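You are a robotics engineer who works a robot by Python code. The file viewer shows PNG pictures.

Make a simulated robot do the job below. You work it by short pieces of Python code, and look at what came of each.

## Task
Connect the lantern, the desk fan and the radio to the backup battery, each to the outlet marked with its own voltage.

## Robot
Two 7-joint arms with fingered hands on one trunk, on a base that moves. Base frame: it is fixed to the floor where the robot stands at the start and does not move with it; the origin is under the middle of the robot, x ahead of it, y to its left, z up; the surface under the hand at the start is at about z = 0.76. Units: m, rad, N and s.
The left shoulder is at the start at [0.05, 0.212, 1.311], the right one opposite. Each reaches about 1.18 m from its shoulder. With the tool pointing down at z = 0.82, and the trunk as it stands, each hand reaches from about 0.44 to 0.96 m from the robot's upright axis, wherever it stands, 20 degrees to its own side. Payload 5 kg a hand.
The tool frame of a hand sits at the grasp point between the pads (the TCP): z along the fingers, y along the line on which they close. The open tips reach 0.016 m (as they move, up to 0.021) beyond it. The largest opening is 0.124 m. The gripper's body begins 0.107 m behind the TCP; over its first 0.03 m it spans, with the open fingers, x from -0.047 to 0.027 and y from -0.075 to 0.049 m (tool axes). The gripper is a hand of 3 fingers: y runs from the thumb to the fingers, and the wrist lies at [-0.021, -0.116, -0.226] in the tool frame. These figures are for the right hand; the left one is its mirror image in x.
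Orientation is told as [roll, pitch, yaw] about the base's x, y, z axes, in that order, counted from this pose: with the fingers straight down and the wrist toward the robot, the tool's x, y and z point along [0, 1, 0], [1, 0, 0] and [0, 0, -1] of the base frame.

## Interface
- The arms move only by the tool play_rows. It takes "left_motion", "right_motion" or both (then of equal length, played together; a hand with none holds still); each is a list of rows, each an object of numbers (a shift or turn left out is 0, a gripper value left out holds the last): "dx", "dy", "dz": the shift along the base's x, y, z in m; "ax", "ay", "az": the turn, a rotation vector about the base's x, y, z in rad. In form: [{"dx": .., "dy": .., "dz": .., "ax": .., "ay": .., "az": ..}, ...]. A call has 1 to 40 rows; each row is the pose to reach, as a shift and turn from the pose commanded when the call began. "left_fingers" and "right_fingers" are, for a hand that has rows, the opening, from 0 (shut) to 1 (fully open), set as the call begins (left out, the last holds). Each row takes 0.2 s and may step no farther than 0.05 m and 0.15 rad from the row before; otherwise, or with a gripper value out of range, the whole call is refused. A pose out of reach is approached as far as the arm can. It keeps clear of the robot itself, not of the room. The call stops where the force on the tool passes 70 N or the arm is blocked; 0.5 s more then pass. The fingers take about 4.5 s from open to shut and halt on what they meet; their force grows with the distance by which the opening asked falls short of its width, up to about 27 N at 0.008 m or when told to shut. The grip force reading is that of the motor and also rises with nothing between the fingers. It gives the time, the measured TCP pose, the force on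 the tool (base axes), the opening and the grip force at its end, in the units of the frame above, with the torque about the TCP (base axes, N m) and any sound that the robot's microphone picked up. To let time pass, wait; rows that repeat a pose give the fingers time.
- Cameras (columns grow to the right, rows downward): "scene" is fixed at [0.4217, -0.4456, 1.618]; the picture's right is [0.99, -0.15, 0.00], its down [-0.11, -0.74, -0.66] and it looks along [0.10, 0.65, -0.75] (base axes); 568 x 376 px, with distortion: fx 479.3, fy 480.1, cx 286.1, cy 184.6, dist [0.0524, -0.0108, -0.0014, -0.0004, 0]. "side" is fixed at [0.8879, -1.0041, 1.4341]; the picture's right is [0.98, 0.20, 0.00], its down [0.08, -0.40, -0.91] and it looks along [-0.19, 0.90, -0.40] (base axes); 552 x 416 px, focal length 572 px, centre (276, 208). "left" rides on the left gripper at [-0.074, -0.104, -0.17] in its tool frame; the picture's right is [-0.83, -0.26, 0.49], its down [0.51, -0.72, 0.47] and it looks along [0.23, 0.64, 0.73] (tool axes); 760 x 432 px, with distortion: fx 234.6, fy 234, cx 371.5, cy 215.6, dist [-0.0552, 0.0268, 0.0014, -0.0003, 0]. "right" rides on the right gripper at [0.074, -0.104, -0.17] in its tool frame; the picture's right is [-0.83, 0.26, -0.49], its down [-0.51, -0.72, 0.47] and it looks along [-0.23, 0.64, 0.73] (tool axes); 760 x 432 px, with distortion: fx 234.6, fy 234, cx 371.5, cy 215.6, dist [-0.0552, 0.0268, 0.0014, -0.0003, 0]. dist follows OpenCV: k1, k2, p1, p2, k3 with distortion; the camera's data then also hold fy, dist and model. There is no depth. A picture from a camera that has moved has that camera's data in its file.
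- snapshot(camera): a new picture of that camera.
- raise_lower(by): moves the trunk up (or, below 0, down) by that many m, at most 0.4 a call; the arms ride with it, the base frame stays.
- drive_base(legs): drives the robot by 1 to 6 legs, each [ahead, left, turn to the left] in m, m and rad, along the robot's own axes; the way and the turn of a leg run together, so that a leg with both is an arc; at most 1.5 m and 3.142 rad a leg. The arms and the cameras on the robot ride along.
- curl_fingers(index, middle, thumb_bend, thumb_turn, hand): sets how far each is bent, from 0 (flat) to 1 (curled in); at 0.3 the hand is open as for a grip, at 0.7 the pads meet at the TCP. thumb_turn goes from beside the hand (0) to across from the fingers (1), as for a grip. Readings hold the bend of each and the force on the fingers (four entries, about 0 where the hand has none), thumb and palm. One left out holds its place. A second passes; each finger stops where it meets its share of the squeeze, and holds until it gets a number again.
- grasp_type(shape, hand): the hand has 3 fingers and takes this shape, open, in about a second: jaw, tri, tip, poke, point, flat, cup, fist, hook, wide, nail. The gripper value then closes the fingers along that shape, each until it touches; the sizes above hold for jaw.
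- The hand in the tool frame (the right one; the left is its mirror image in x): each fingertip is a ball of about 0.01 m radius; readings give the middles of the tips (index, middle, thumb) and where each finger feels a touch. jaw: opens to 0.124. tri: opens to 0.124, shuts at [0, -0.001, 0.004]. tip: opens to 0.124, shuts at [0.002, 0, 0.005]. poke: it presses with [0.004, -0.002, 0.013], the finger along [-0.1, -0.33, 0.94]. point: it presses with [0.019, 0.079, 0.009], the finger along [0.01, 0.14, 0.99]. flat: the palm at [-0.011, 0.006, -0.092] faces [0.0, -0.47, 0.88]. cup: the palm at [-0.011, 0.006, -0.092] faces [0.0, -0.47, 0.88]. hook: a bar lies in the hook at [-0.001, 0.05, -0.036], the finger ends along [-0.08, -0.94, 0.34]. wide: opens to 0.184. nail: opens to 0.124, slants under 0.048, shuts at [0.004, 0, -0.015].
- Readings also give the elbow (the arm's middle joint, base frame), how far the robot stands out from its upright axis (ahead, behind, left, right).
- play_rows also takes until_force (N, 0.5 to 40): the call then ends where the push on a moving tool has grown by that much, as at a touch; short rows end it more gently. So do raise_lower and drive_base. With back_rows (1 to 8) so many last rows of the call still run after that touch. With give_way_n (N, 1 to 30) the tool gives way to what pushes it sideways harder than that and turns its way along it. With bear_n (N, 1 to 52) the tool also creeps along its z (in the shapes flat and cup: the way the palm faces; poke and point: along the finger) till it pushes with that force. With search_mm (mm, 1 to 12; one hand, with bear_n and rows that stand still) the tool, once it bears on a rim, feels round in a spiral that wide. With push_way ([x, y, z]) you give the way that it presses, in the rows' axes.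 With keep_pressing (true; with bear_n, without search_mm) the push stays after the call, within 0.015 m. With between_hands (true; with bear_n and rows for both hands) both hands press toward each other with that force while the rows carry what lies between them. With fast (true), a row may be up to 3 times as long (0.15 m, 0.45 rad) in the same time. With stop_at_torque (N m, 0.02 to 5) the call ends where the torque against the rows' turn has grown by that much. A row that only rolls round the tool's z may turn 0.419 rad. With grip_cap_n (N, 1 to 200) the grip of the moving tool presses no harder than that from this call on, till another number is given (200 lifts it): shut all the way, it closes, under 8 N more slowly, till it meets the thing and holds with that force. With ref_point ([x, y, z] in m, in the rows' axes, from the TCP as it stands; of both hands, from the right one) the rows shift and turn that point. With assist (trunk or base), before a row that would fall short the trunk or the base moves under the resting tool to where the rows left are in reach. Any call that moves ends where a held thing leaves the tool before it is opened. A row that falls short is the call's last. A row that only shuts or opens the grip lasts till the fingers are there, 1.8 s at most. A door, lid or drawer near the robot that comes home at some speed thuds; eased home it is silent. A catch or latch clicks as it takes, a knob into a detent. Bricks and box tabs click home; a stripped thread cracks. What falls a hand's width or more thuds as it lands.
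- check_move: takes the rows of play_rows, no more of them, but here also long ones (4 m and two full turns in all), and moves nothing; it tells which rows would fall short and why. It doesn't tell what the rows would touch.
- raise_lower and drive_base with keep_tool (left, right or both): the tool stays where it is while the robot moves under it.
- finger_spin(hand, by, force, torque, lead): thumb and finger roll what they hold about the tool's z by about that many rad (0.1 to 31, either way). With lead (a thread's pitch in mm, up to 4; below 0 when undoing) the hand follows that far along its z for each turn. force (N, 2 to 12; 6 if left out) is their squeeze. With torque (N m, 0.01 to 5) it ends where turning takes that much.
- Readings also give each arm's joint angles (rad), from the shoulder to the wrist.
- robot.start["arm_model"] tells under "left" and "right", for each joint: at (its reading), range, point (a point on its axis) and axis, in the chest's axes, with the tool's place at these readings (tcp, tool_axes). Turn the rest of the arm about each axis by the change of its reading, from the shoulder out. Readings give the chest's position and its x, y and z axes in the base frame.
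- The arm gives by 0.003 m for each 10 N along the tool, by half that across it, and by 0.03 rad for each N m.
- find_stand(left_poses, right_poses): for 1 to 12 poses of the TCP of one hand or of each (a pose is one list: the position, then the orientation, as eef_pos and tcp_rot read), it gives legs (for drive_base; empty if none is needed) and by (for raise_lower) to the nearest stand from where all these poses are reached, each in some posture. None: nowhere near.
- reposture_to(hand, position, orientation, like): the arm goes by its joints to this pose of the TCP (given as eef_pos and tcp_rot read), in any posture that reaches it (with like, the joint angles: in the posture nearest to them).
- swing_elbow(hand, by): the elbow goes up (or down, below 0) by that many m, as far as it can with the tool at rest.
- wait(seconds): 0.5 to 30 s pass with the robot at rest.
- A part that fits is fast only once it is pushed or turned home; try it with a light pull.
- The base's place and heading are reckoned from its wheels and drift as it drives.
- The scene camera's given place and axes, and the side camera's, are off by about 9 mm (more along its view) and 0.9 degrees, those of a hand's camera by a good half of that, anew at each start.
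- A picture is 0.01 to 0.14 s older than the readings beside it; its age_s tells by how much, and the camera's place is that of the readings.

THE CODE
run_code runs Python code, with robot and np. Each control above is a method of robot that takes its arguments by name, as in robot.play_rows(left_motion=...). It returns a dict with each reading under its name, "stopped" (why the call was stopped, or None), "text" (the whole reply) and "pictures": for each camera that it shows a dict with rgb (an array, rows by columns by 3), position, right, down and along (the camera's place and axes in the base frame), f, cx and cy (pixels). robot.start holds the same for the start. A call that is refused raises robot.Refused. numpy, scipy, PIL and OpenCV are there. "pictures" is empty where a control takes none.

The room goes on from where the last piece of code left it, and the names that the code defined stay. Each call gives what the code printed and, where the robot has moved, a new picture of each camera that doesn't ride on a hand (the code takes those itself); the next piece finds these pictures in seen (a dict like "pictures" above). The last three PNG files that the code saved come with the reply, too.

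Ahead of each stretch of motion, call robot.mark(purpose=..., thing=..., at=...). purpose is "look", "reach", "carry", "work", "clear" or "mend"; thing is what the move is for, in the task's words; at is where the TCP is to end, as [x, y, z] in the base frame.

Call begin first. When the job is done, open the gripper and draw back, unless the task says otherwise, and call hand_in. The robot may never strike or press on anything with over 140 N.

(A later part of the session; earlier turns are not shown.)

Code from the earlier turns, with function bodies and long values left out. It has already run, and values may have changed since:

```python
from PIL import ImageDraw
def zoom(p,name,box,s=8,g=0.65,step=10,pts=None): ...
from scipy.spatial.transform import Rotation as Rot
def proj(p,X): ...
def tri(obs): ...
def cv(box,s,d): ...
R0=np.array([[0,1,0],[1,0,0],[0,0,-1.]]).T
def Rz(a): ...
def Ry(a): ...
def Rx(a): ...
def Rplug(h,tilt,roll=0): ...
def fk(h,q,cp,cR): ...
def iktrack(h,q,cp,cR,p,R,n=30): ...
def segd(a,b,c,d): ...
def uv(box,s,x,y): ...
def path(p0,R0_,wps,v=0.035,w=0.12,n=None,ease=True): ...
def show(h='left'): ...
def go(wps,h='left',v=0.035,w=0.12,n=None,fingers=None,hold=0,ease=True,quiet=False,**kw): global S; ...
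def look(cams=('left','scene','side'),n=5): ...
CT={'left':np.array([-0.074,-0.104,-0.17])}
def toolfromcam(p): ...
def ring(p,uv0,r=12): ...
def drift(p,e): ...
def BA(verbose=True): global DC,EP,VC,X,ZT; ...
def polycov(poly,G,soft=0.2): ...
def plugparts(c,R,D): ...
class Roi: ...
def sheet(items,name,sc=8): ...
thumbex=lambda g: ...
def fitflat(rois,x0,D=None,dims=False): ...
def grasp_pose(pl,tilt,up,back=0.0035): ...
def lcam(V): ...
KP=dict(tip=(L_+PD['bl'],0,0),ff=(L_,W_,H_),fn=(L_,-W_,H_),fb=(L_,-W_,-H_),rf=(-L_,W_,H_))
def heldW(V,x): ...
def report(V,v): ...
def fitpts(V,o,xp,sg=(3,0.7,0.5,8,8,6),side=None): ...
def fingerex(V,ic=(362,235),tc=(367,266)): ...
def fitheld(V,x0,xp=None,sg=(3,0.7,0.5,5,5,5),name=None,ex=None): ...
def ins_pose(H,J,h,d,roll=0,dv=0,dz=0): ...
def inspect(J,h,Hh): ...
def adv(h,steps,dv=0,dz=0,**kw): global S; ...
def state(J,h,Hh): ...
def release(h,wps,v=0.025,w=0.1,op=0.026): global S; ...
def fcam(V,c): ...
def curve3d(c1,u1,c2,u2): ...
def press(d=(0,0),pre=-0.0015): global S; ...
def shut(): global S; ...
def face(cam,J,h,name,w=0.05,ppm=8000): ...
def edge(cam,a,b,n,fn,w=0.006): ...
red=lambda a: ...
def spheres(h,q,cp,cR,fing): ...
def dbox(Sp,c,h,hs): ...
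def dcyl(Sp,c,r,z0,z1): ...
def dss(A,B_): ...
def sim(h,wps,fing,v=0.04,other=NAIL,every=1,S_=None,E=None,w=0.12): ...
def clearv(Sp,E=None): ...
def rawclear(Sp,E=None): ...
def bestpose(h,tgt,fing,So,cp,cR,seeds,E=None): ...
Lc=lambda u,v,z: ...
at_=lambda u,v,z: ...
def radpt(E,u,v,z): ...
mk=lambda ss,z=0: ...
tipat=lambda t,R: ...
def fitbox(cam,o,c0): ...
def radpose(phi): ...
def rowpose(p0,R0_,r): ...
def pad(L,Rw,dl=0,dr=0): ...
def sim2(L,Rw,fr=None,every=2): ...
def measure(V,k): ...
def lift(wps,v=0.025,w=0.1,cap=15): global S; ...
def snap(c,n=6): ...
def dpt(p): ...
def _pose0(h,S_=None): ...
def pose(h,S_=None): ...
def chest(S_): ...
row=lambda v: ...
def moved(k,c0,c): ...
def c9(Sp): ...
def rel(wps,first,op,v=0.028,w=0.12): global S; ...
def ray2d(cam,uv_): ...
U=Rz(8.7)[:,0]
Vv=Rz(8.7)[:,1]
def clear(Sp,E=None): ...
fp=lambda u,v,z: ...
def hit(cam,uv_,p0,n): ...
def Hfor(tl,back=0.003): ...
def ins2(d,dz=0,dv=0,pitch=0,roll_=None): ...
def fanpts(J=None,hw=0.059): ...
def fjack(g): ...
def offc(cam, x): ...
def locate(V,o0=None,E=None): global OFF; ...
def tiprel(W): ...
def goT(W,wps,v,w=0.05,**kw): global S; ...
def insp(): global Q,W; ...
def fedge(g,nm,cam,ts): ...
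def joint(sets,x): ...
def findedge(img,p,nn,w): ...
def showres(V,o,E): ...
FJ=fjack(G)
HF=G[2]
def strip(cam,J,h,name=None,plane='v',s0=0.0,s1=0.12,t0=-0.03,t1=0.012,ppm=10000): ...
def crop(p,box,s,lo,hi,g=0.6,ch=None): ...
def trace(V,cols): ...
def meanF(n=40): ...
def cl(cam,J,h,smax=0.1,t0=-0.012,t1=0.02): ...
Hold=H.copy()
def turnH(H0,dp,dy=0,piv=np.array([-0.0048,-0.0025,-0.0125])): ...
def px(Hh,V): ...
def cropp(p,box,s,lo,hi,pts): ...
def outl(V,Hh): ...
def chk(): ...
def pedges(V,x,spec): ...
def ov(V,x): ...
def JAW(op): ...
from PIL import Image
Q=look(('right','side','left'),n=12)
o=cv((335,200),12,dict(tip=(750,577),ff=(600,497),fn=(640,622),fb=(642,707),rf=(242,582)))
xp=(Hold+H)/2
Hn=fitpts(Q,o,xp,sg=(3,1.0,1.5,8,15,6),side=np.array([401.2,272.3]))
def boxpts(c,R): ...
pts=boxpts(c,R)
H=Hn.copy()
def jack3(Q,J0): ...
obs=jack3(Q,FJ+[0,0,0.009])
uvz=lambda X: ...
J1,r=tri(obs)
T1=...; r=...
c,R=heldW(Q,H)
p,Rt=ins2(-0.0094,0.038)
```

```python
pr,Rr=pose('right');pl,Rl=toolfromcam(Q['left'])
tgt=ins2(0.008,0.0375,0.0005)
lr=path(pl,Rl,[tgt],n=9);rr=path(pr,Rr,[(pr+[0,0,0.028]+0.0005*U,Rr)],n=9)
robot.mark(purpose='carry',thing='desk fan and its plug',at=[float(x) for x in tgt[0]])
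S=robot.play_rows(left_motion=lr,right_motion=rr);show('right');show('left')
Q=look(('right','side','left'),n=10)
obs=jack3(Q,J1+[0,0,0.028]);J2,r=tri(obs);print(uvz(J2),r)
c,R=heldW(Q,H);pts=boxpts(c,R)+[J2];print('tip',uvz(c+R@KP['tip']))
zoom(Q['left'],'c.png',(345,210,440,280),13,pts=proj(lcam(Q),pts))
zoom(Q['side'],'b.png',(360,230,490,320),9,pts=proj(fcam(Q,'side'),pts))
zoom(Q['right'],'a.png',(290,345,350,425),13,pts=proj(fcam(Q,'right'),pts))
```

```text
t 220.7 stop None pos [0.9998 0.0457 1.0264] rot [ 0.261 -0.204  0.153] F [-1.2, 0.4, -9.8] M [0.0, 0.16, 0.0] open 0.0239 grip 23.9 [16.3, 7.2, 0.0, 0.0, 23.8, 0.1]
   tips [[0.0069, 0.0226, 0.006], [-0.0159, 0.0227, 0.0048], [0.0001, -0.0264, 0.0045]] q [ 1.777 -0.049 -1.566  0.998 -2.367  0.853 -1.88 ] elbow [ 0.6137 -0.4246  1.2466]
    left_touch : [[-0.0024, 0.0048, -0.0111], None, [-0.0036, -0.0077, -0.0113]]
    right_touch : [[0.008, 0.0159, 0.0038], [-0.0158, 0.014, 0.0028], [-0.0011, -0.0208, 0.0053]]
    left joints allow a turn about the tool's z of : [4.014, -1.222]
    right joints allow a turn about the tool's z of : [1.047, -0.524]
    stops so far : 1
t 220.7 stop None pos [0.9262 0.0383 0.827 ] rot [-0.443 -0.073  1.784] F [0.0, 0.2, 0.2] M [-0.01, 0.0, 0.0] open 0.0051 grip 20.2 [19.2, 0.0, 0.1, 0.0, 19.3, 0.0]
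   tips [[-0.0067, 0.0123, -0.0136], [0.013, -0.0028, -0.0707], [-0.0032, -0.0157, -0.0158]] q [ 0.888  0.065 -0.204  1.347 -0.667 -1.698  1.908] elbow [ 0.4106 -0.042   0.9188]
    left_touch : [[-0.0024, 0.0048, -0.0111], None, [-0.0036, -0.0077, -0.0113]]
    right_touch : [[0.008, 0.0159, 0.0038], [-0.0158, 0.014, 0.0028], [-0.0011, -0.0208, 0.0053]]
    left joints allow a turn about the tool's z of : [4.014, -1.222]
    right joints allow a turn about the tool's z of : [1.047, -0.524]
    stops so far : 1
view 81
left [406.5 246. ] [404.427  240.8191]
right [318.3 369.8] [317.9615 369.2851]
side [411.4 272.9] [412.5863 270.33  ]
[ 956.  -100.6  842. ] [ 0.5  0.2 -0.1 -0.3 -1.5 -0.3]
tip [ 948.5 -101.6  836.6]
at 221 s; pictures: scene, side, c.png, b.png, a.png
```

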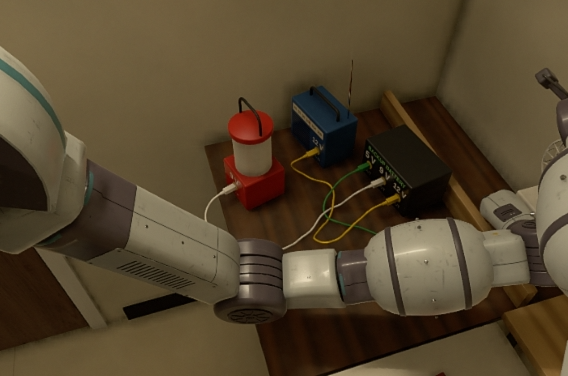

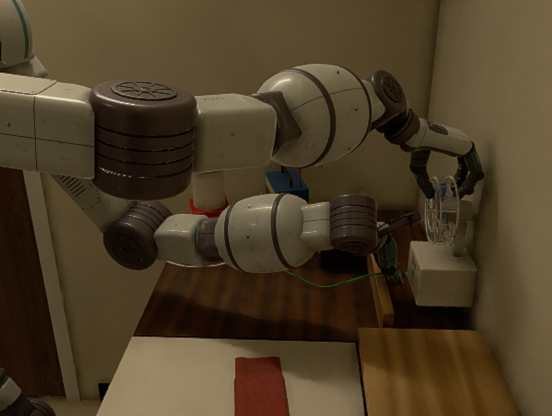

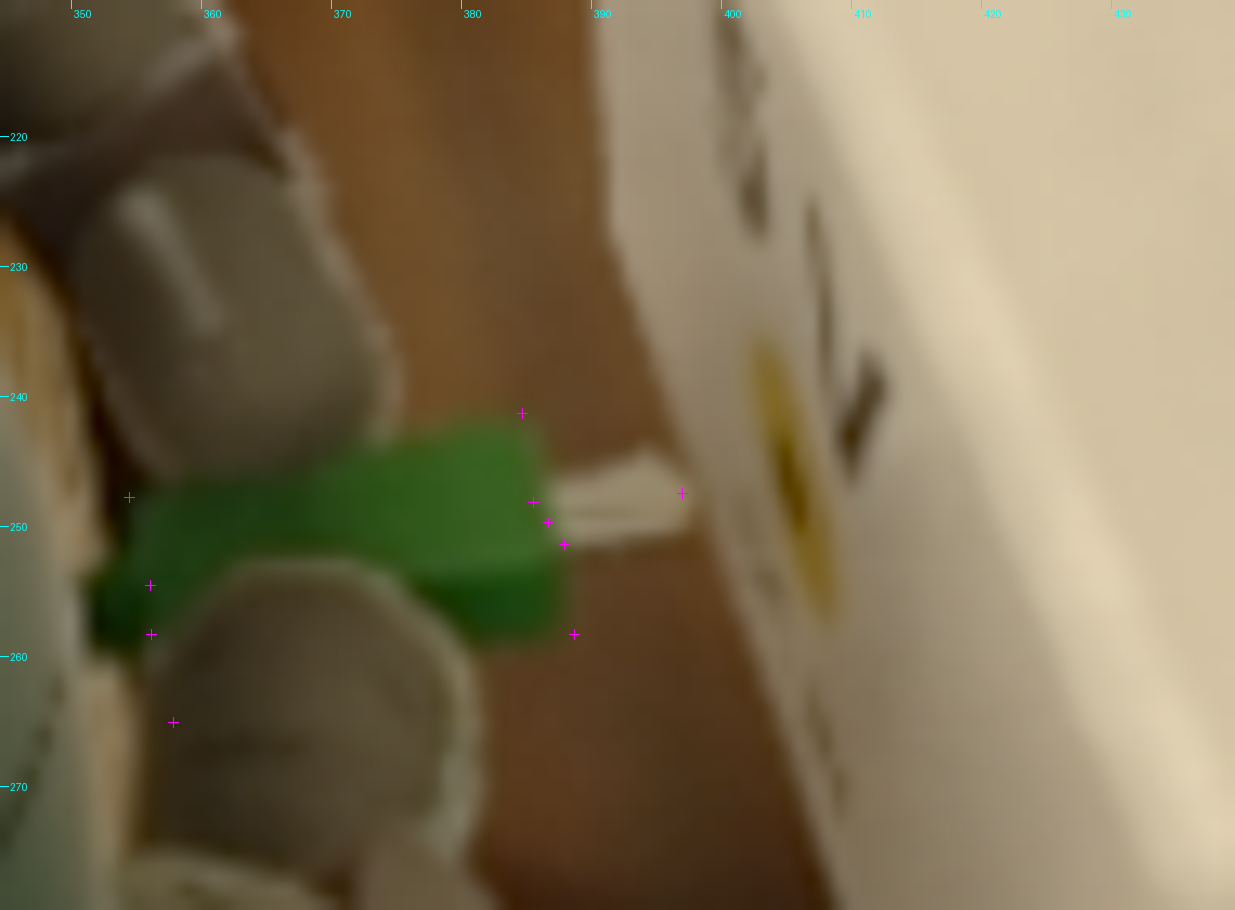

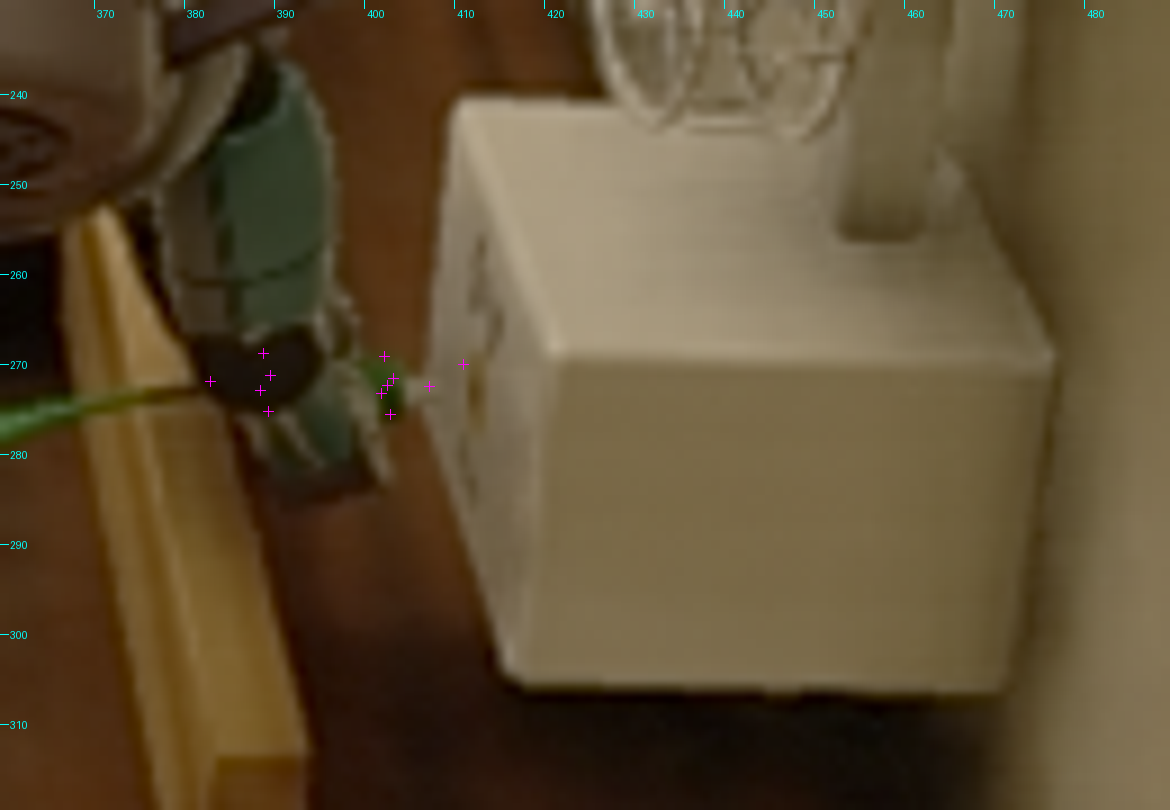

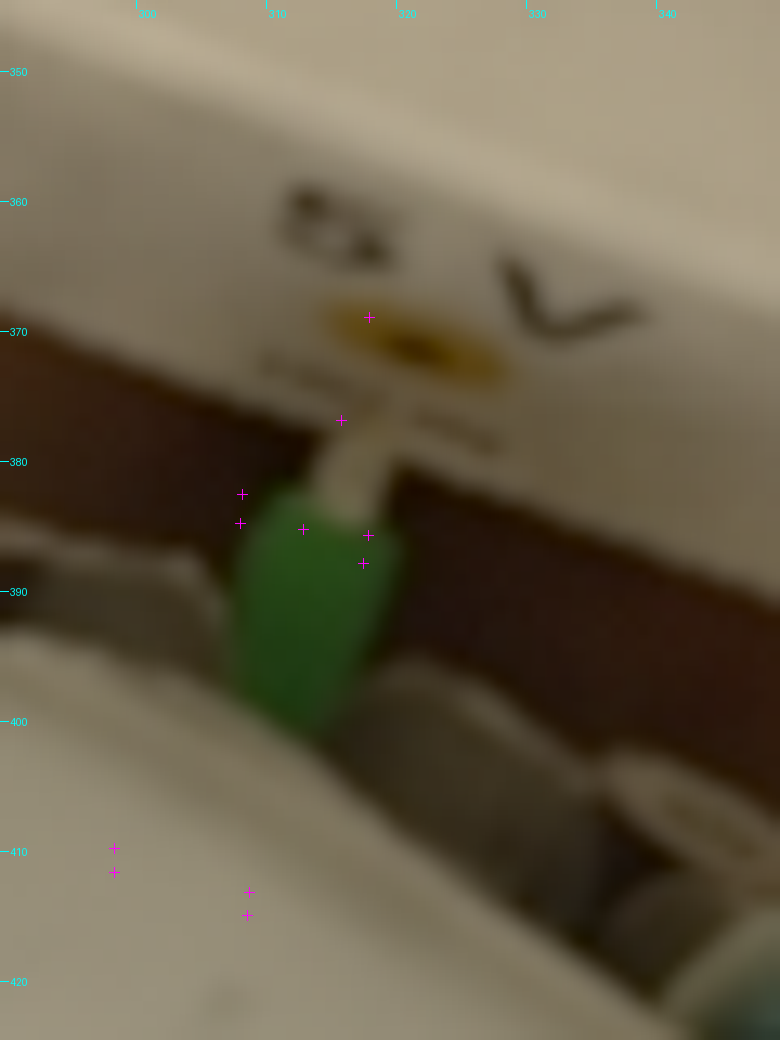

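```python
Q=look(('right','side','left'),n=16)
def zc(p,name,box,s,lo=None,hi=None,pts=None):
    a=np.asarray(p['rgb'],np.float32)[box[1]:box[3],box[0]:box[2]]
    lo=np.percentile(a,1) if lo is None else lo;hi=np.percentile(a,99.5) if hi is None else hi
    im=Image.fromarray(np.uint8(np.clip((a-lo)/(hi-lo),0,1)**0.8*255)).resize((a.shape[1]*s,a.shape[0]*s),Image.BICUBIC)
    d=ImageDraw.Draw(im)
    if pts is not None:
        for q in pts:
            X=(q[0]-box[0]+0.5)*s;Y=(q[1]-box[1]+0.5)*s
            d.line([(X-5,Y),(X+5,Y)],fill=(255,0,255));d.line([(X,Y-5),(X,Y+5)],fill=(255,0,255))
    im.save(name)
zc(Q['left'],'c.png',(378,230,418,264),25)
zc(Q['side'],'b.png',(394,260,424,286),32)
zc(Q['right'],'a.png',(302,362,334,396),28)
```

```text
view 82
at 221 s; pictures: c.png, b.png, a.png
```

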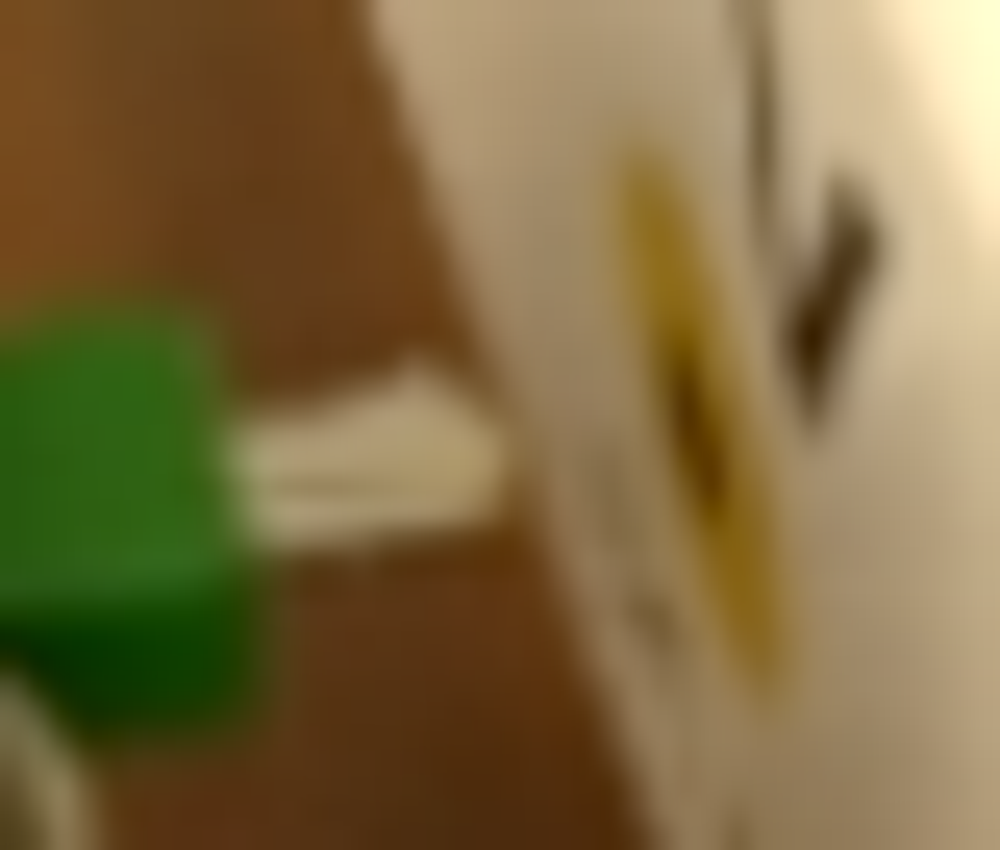

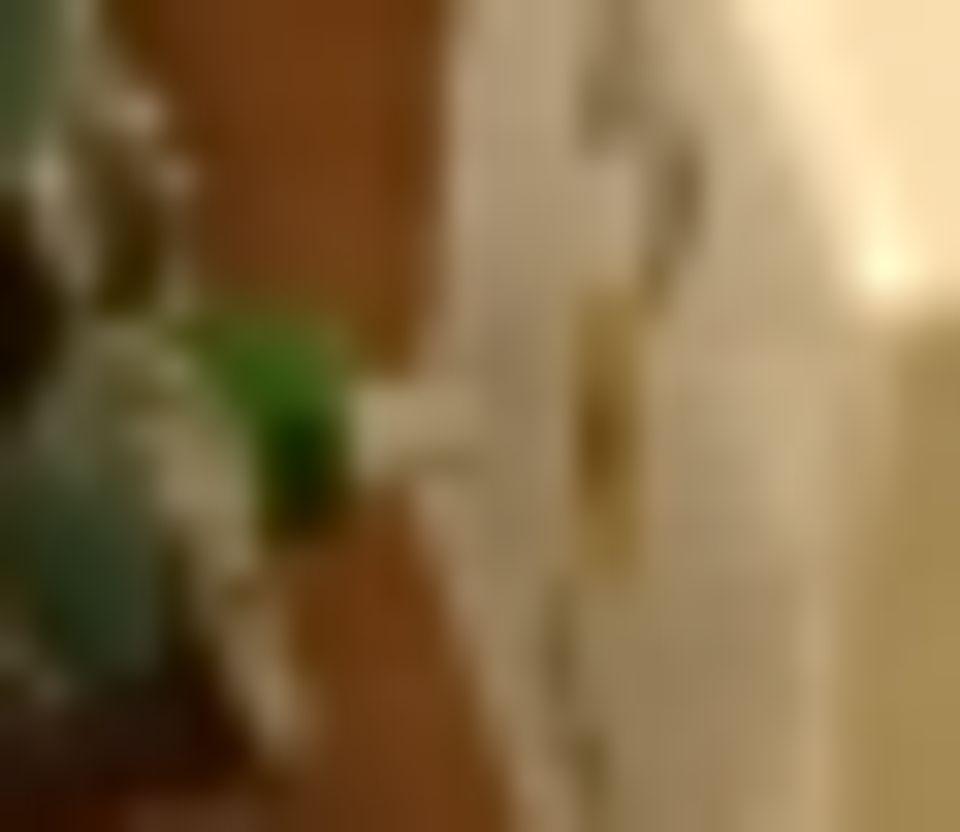

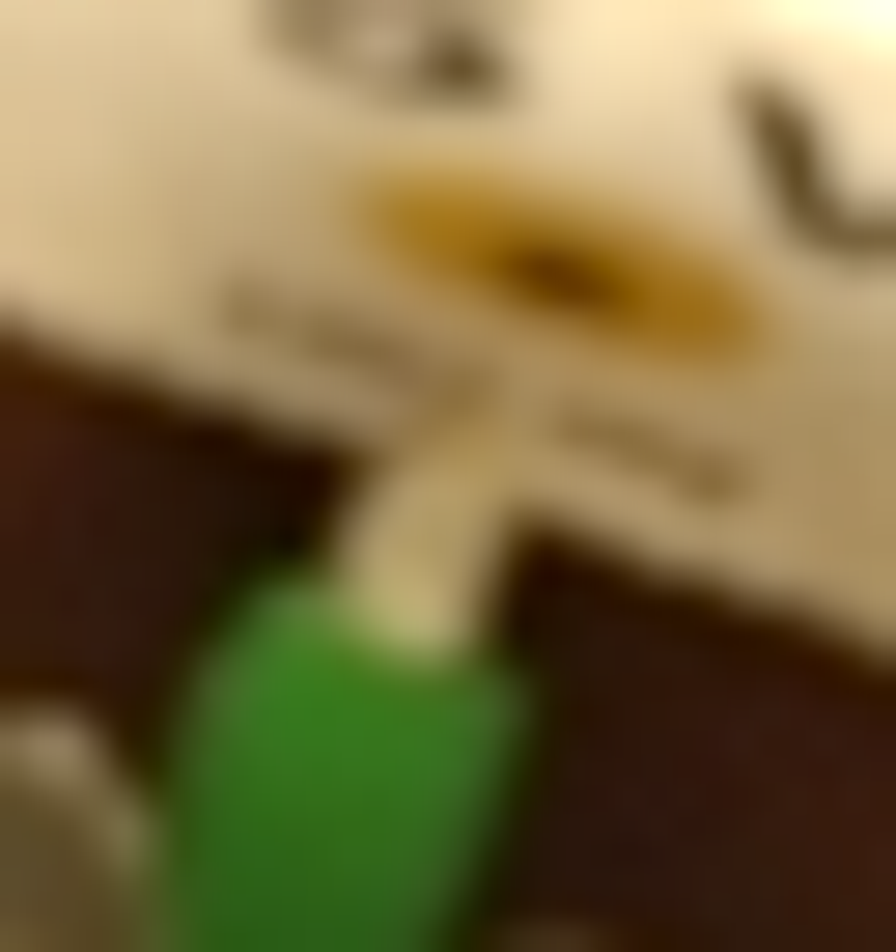

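```python
L=cv((378,230),25,dict(j=(700,428),t=(478,452),b=(215,487)))
Sd=cv((394,260),32,dict(j=(603,436),t=(482,428),b=(345,428)))
Rg=cv((302,362),28,dict(j=(560,272),t=(465,425),b=(385,655)))
X={}
for k in 'jtb':
    X[k],r=tri([(fcam(Q,'left'),L[k]),(fcam(Q,'right'),Rg[k]),(fcam(Q,'side'),Sd[k])]);print(k,uvz(X[k]),r)
print('jack - tip',uvz(X['j']-X['t']),'tip-base',uvz(X['t']-X['b']))
```

```text
j [ 955.7 -105.6  839.8] [ 0.6  0.5 -0.4 -0.1 -1.2 -0.9]
t [ 948.4 -103.9  839.1] [ 0.9  0.3 -0.4  0.3 -1.1 -0.9]
b [ 939.1 -103.6  839.7] [ 1.   0.5 -0.5  0.2 -1.4 -1.3]
jack - tip [ 7.3 -1.7  0.7] tip-base [ 9.3 -0.3 -0.6]
at 221 s; pictures: none, as the robot has not moved
```

```python
c,R=heldW(Q,H);JL=c+R@KP['tip']+fp(0.0073,-0.0015,0.0005)
robot.mark(purpose='work',thing='desk fan plug',at=[float(x) for x in toolfromcam(Q['left'])[0]+0.018*U])
adv(HF,[2,4,6,7.5,9,10,11],dv=-1.4,dz=0.5,until_force=5);state(JL,HF,H);print(S['right_force'],S['right_moment'],S['right_finger forces'])
Q=look(('right','side','left'),n=8)
zc(Q['left'],'c.png',(350,225,418,270),16)
zc(Q['side'],'b.png',(364,250,434,296),16)
zc(Q['right'],'a.png',(302,362,334,396),24)
```

```text
t 222.4 stop: None | tip-jack cam [ 3.1 -1.8  2.6] read [ 2.6 -0.7  2.9] F [-3.9  1.8 -1. ] M [-0.05, -0.02, 0.0] grip 19.9 0.0056 [[-0.0028, 0.0048, -0.011], None, [-0.0027, -0.0079, -0.0133]]
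    right_touch : [[0.0079, 0.0148, 0.0038], [-0.0157, 0.0141, 0.0028], [-0.001, -0.0201, 0.0054]]
[0.6, -0.4, -10.3] [-0.01, 0.11, -0.08] [16.2, 7.1, 0.1, 0.1, 23.6, 0.0]
view 83
at 222 s; pictures: scene, side, c.png, b.png, a.png
```

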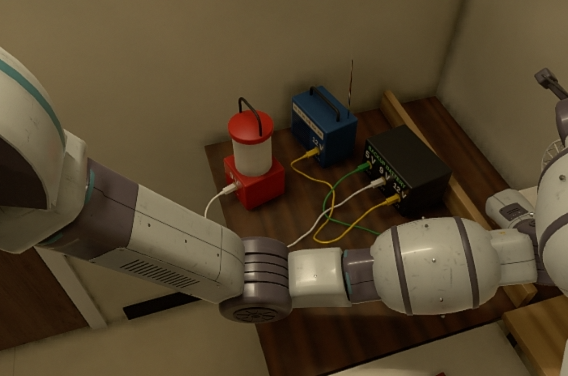

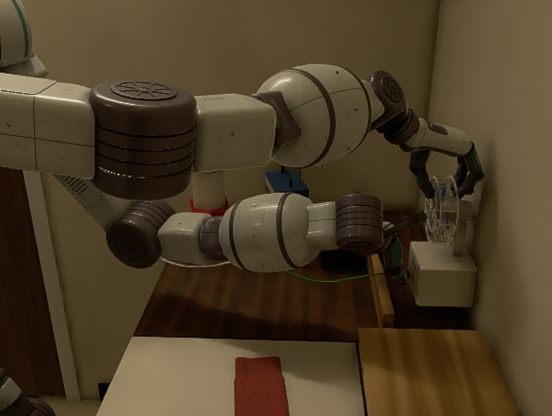

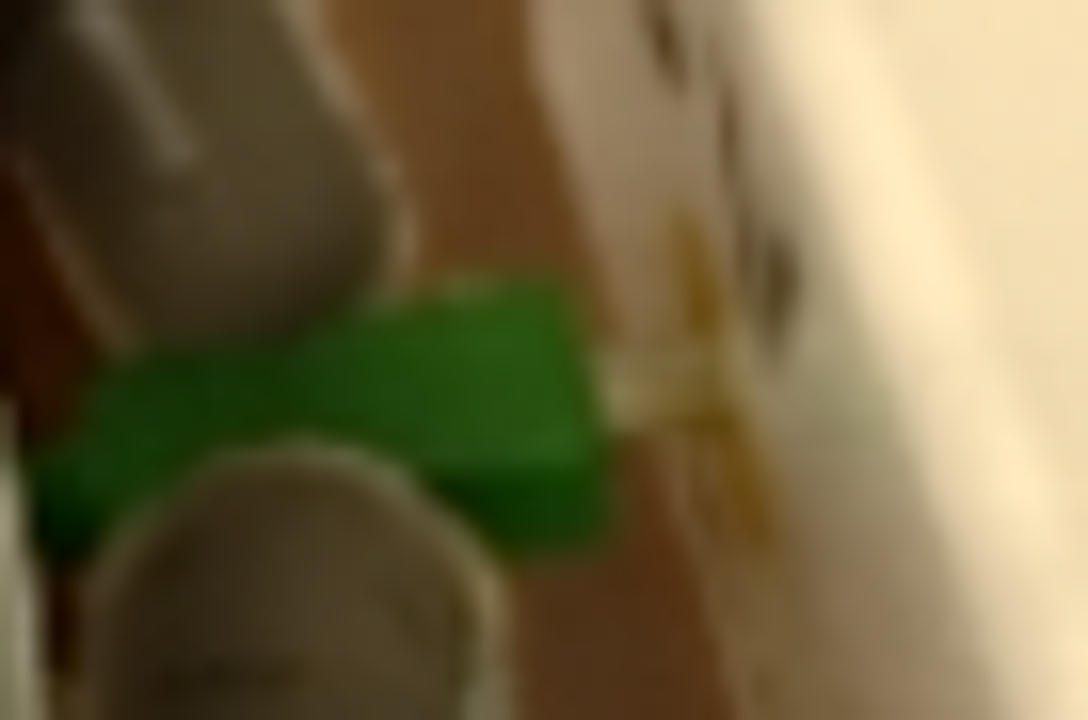

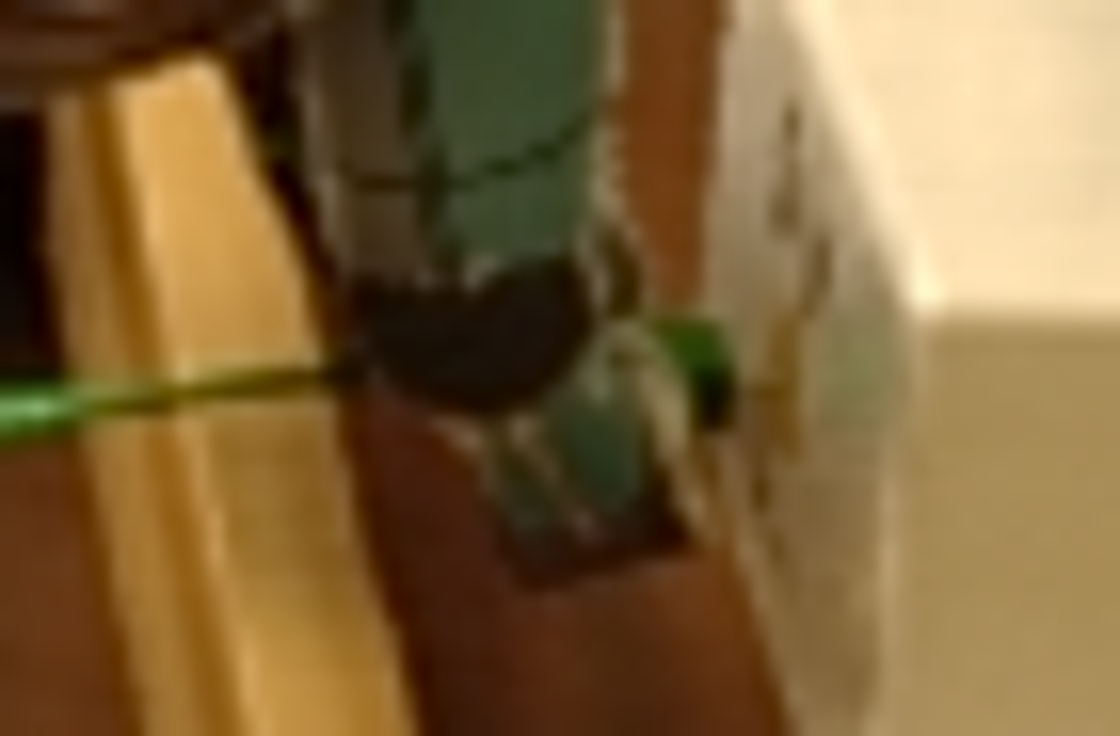

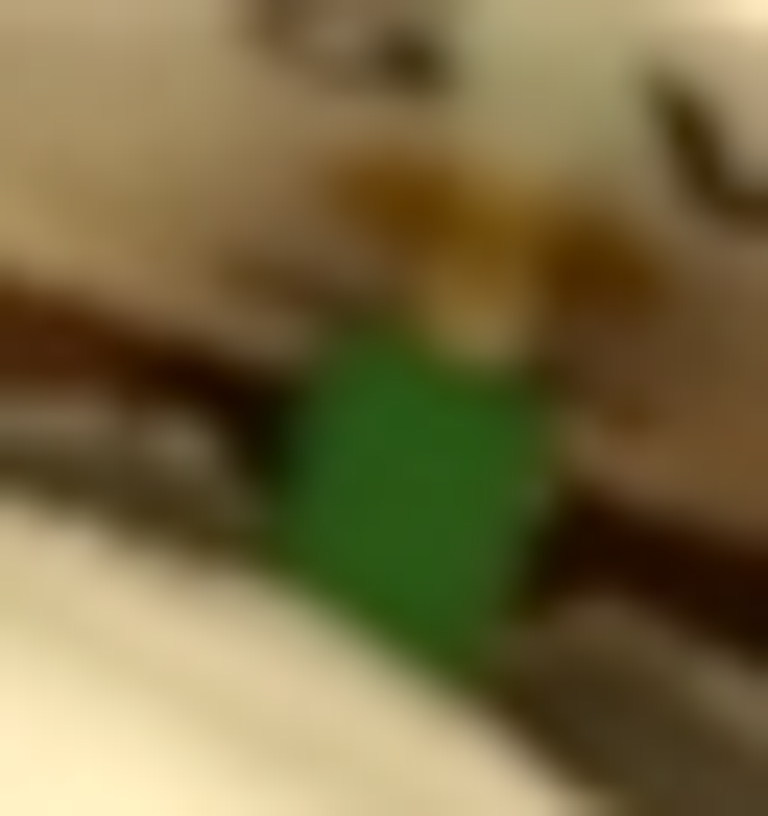

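```python
adv(HF,[0.5,1.5,2.5,3.2],dv=1.0,dz=-1.0,until_force=7);state(JL,HF,H);print(S['right_force'],S['right_moment'],S['right_finger forces'])
Q=look(('right','side','left'),n=8)
zc(Q['left'],'c.png',(350,225,418,270),16)
zc(Q['side'],'b.png',(364,250,434,296),16)
zc(Q['right'],'a.png',(302,362,334,396),24)
```

```text
t 223.3 stop: None | tip-jack cam [ 4.9 -0.2 -0. ] read [ 4.7 -1.7  2. ] F [-7.8 -0.2 -0.4] M [0.04, -0.06, -0.04] grip 20.0 0.0055 [[-0.003, 0.0048, -0.0106], None, [-0.0021, -0.0079, -0.0118]]
    right_touch : [[0.0085, 0.0162, 0.0034], [-0.0152, 0.0145, 0.003], [-0.0007, -0.0202, 0.005]]
[0.4, 0.6, -9.8] [-0.02, 0.1, -0.03] [16.6, 7.3, 0.0, 0.1, 23.3, 0.1]
view 84
at 223 s; pictures: scene, side, c.png, b.png, a.png
```

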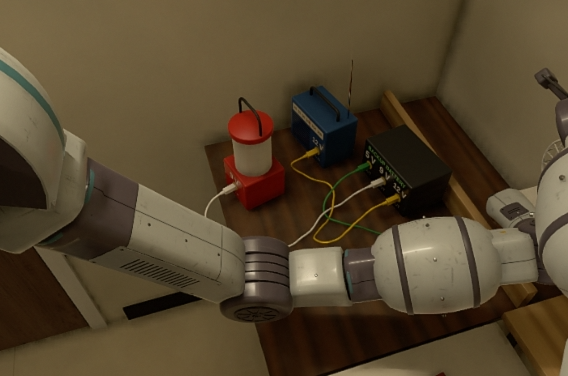

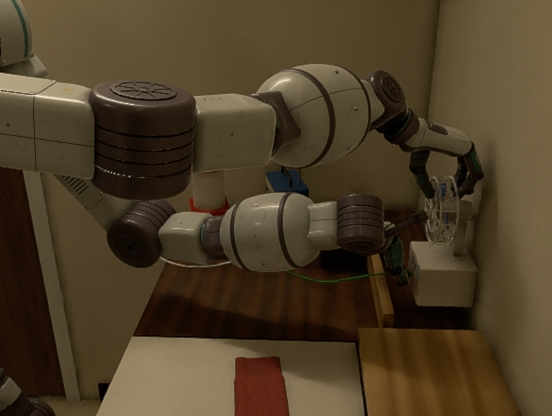

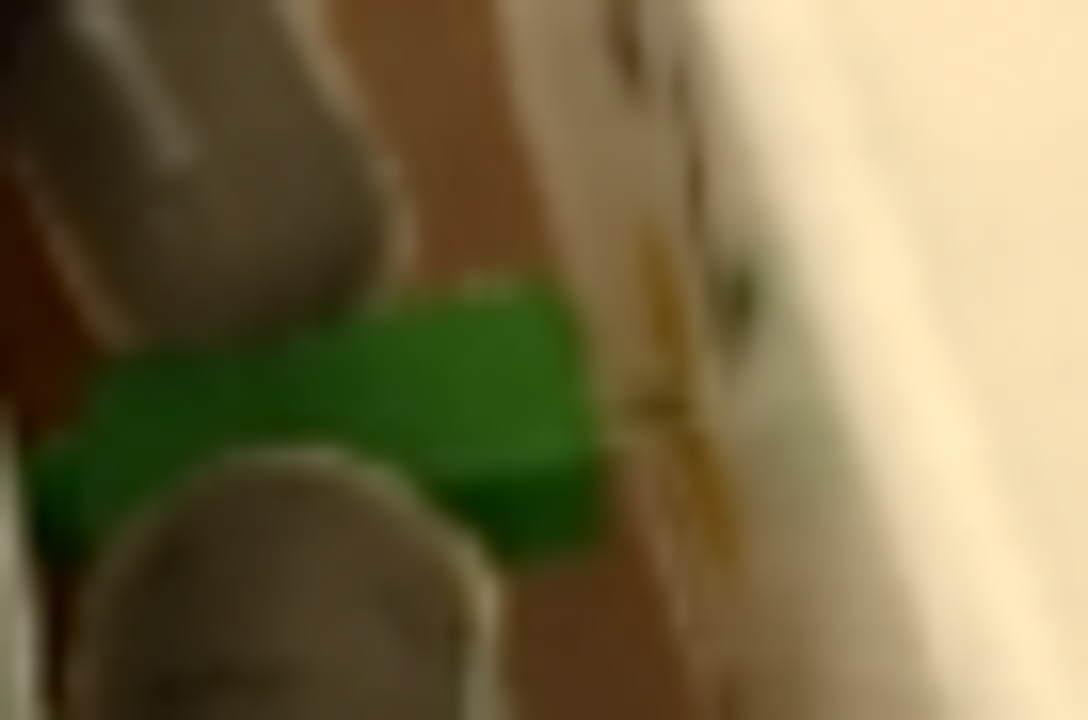

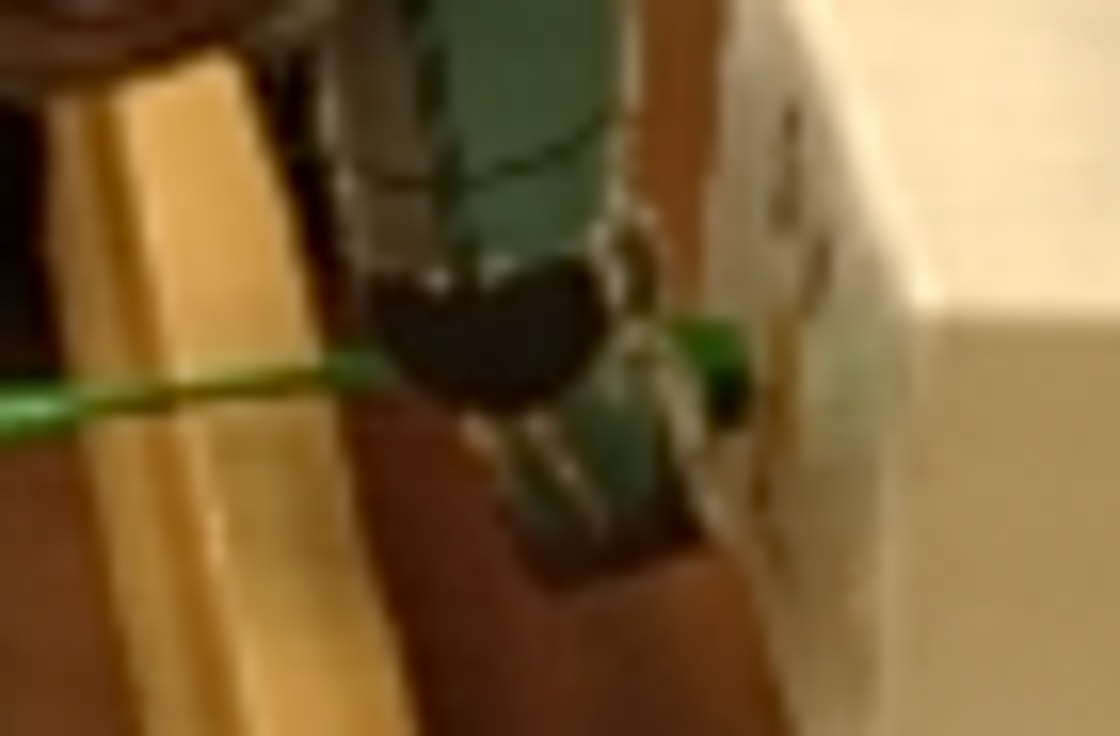

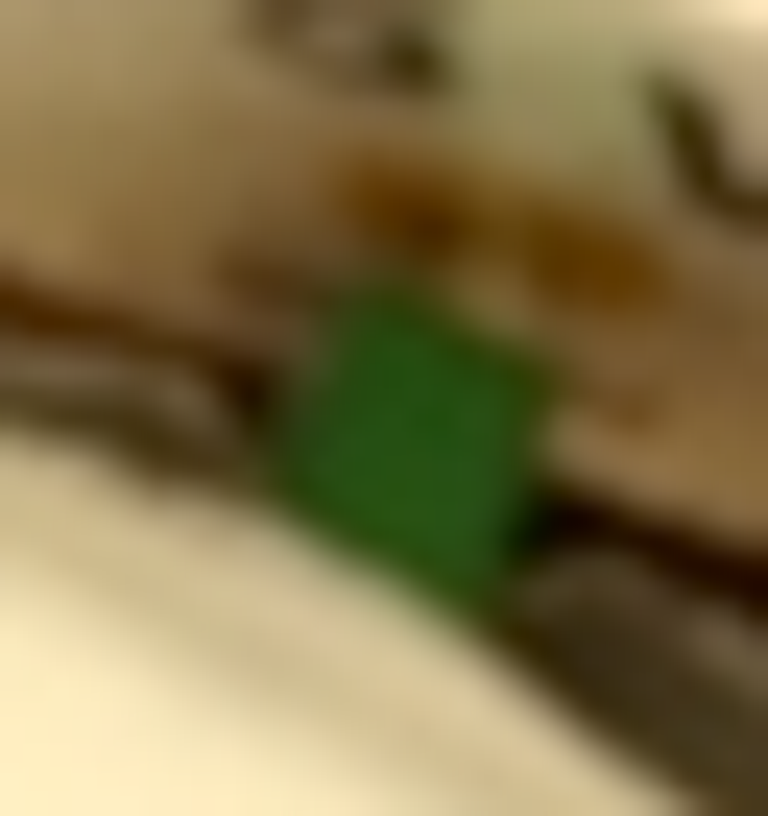

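```python
adv(HF,[1,2,3,4,5,6],dv=0,dz=-0.3,until_force=8);state(JL,HF,H);print(S['right_force'],S['right_moment'],S['right_finger forces'])
Q=look(('right','side','left'),n=8)
zc(Q['left'],'c.png',(350,225,418,270),16)
zc(Q['side'],'b.png',(364,250,434,296),16)
zc(Q['right'],'a.png',(302,362,334,396),24)
```

```text
t 224.7 stop: None | tip-jack cam [10.  -0.7  0.7] read [ 9.6 -1.2  0.6] F [-12.1  -3.    1. ] M [0.02, -0.11, -0.05] grip 19.5 0.0068 [[-0.003, 0.0052, -0.0115], None, [-0.0033, -0.008, -0.0121]]
    right_touch : [[0.0076, 0.0163, 0.0041], [-0.0158, 0.0157, 0.0033], [-0.0008, -0.0196, 0.0048]]
    heard : snap
[1.9, 0.9, -11.7] [-0.03, 0.1, -0.04] [16.9, 7.4, 0.0, 0.1, 22.7, 0.0]
view 85
at 225 s; pictures: scene, side, c.png, b.png, a.png
```

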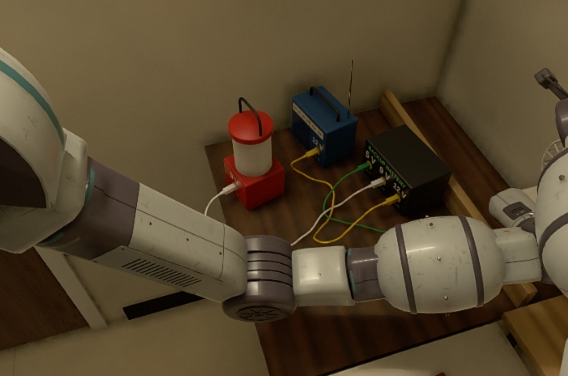

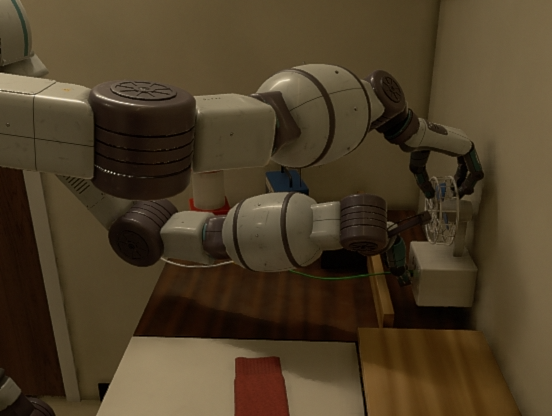

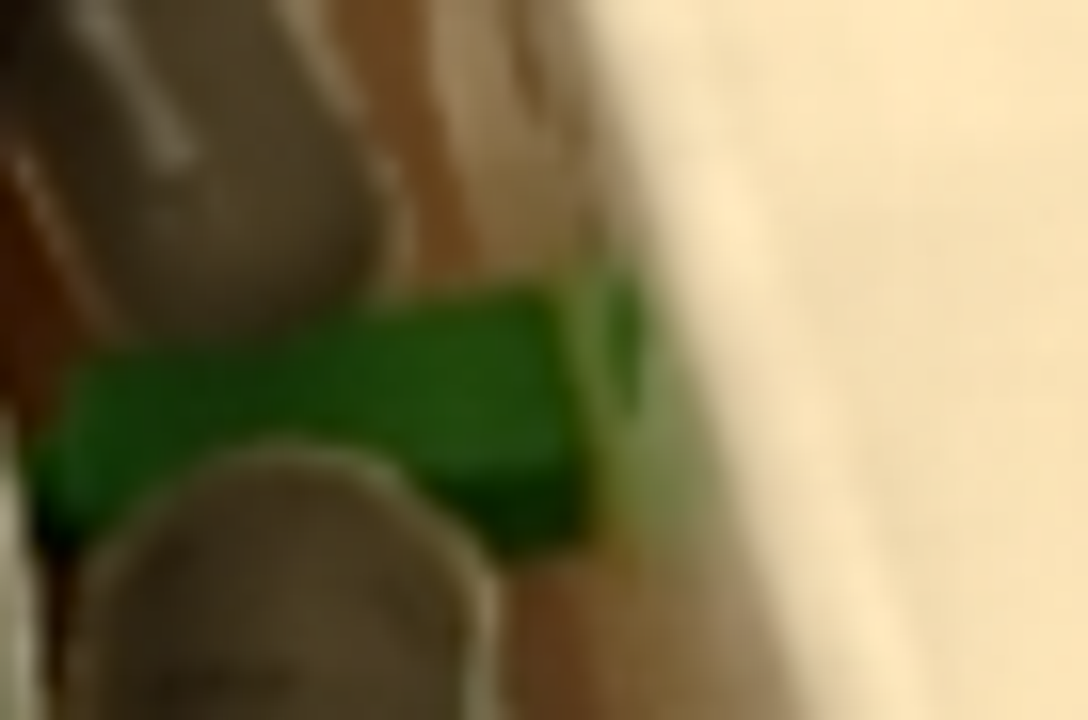

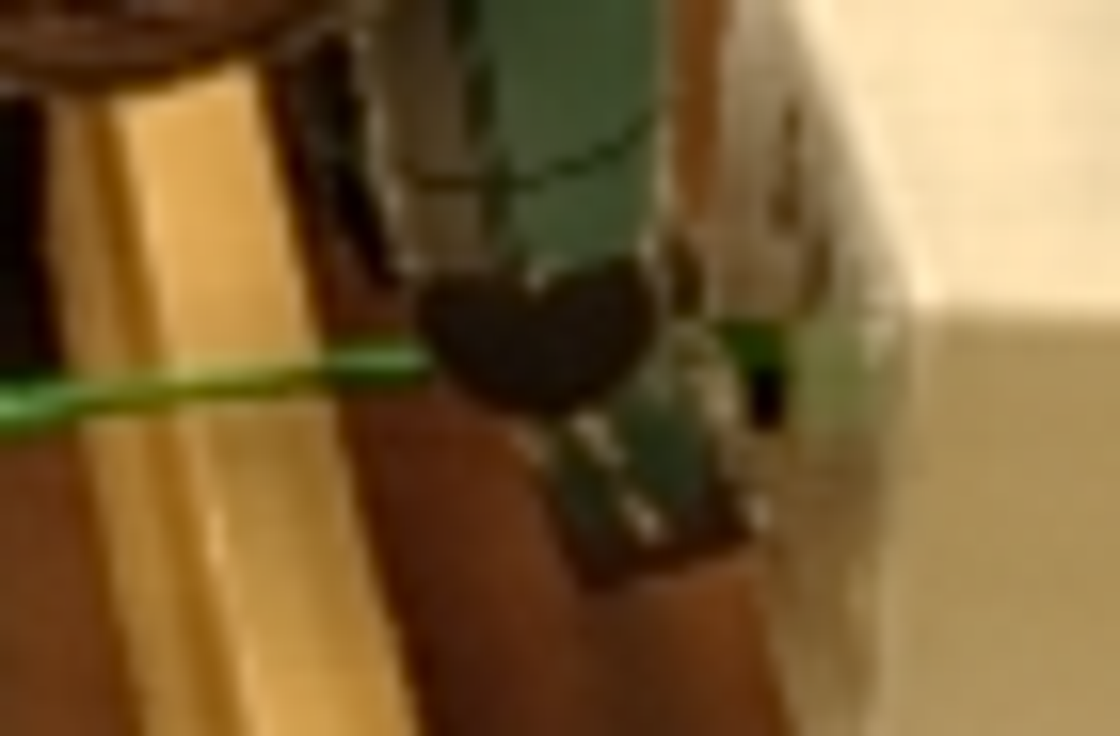

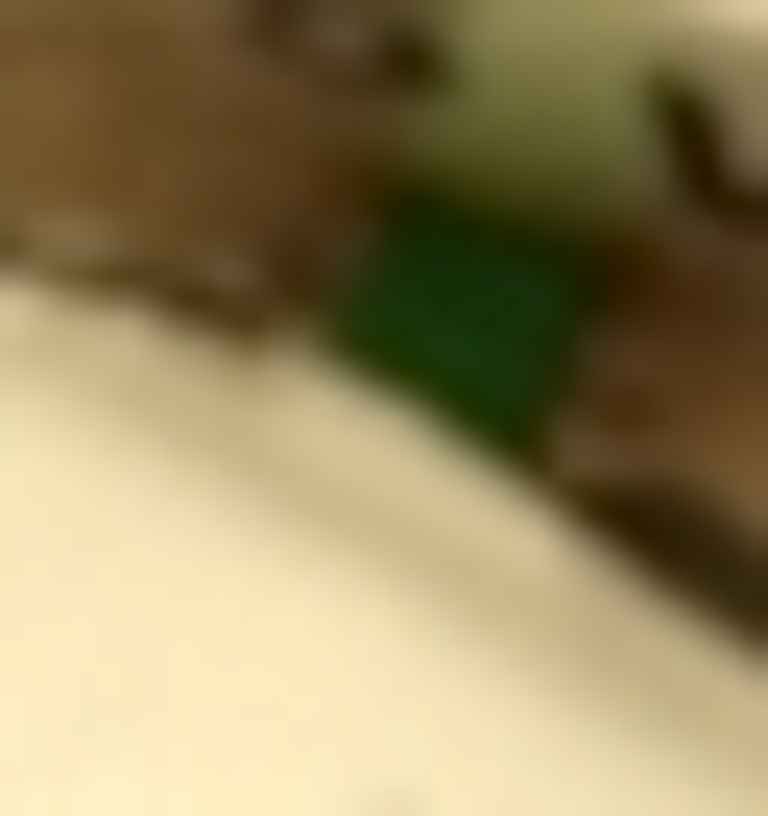

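```python
robot.mark(purpose='work',thing='desk fan plug',at=[float(x) for x in toolfromcam(Q['left'])[0]-0.006*U])
adv(HF,[-2,-4,-6,-8],dv=-0.6,dz=0.2);state(JL,HF,H);print(S['right_force'],S['right_moment'],S['right_finger forces'])
Q=look(('right','side','left'),n=8)
zc(Q['left'],'c.png',(350,225,418,270),16)
zc(Q['side'],'b.png',(350,200,490,330),8)
zc(Q['right'],'a.png',(302,362,334,396),24)
```

```text
t 225.9 stop: None | tip-jack cam [ 5.3 -1.   0.4] read [ 5.1 -1.9  1. ] F [ 1.4 -0.2  0.2] M [0.05, -0.01, -0.03] grip 20.2 0.0059 [[-0.0042, 0.0049, -0.0124], None, [-0.0043, -0.0081, -0.0132]]
    right_touch : [[0.0085, 0.0146, 0.0042], [-0.016, 0.0162, 0.0025], [-0.0004, -0.0203, 0.0047]]
[-1.5, 0.1, -9.8] [-0.03, 0.2, -0.05] [16.2, 7.5, 0.0, 0.0, 24.6, 0.0]
view 86
at 226 s; pictures: scene, side, c.png, b.png, a.png
```

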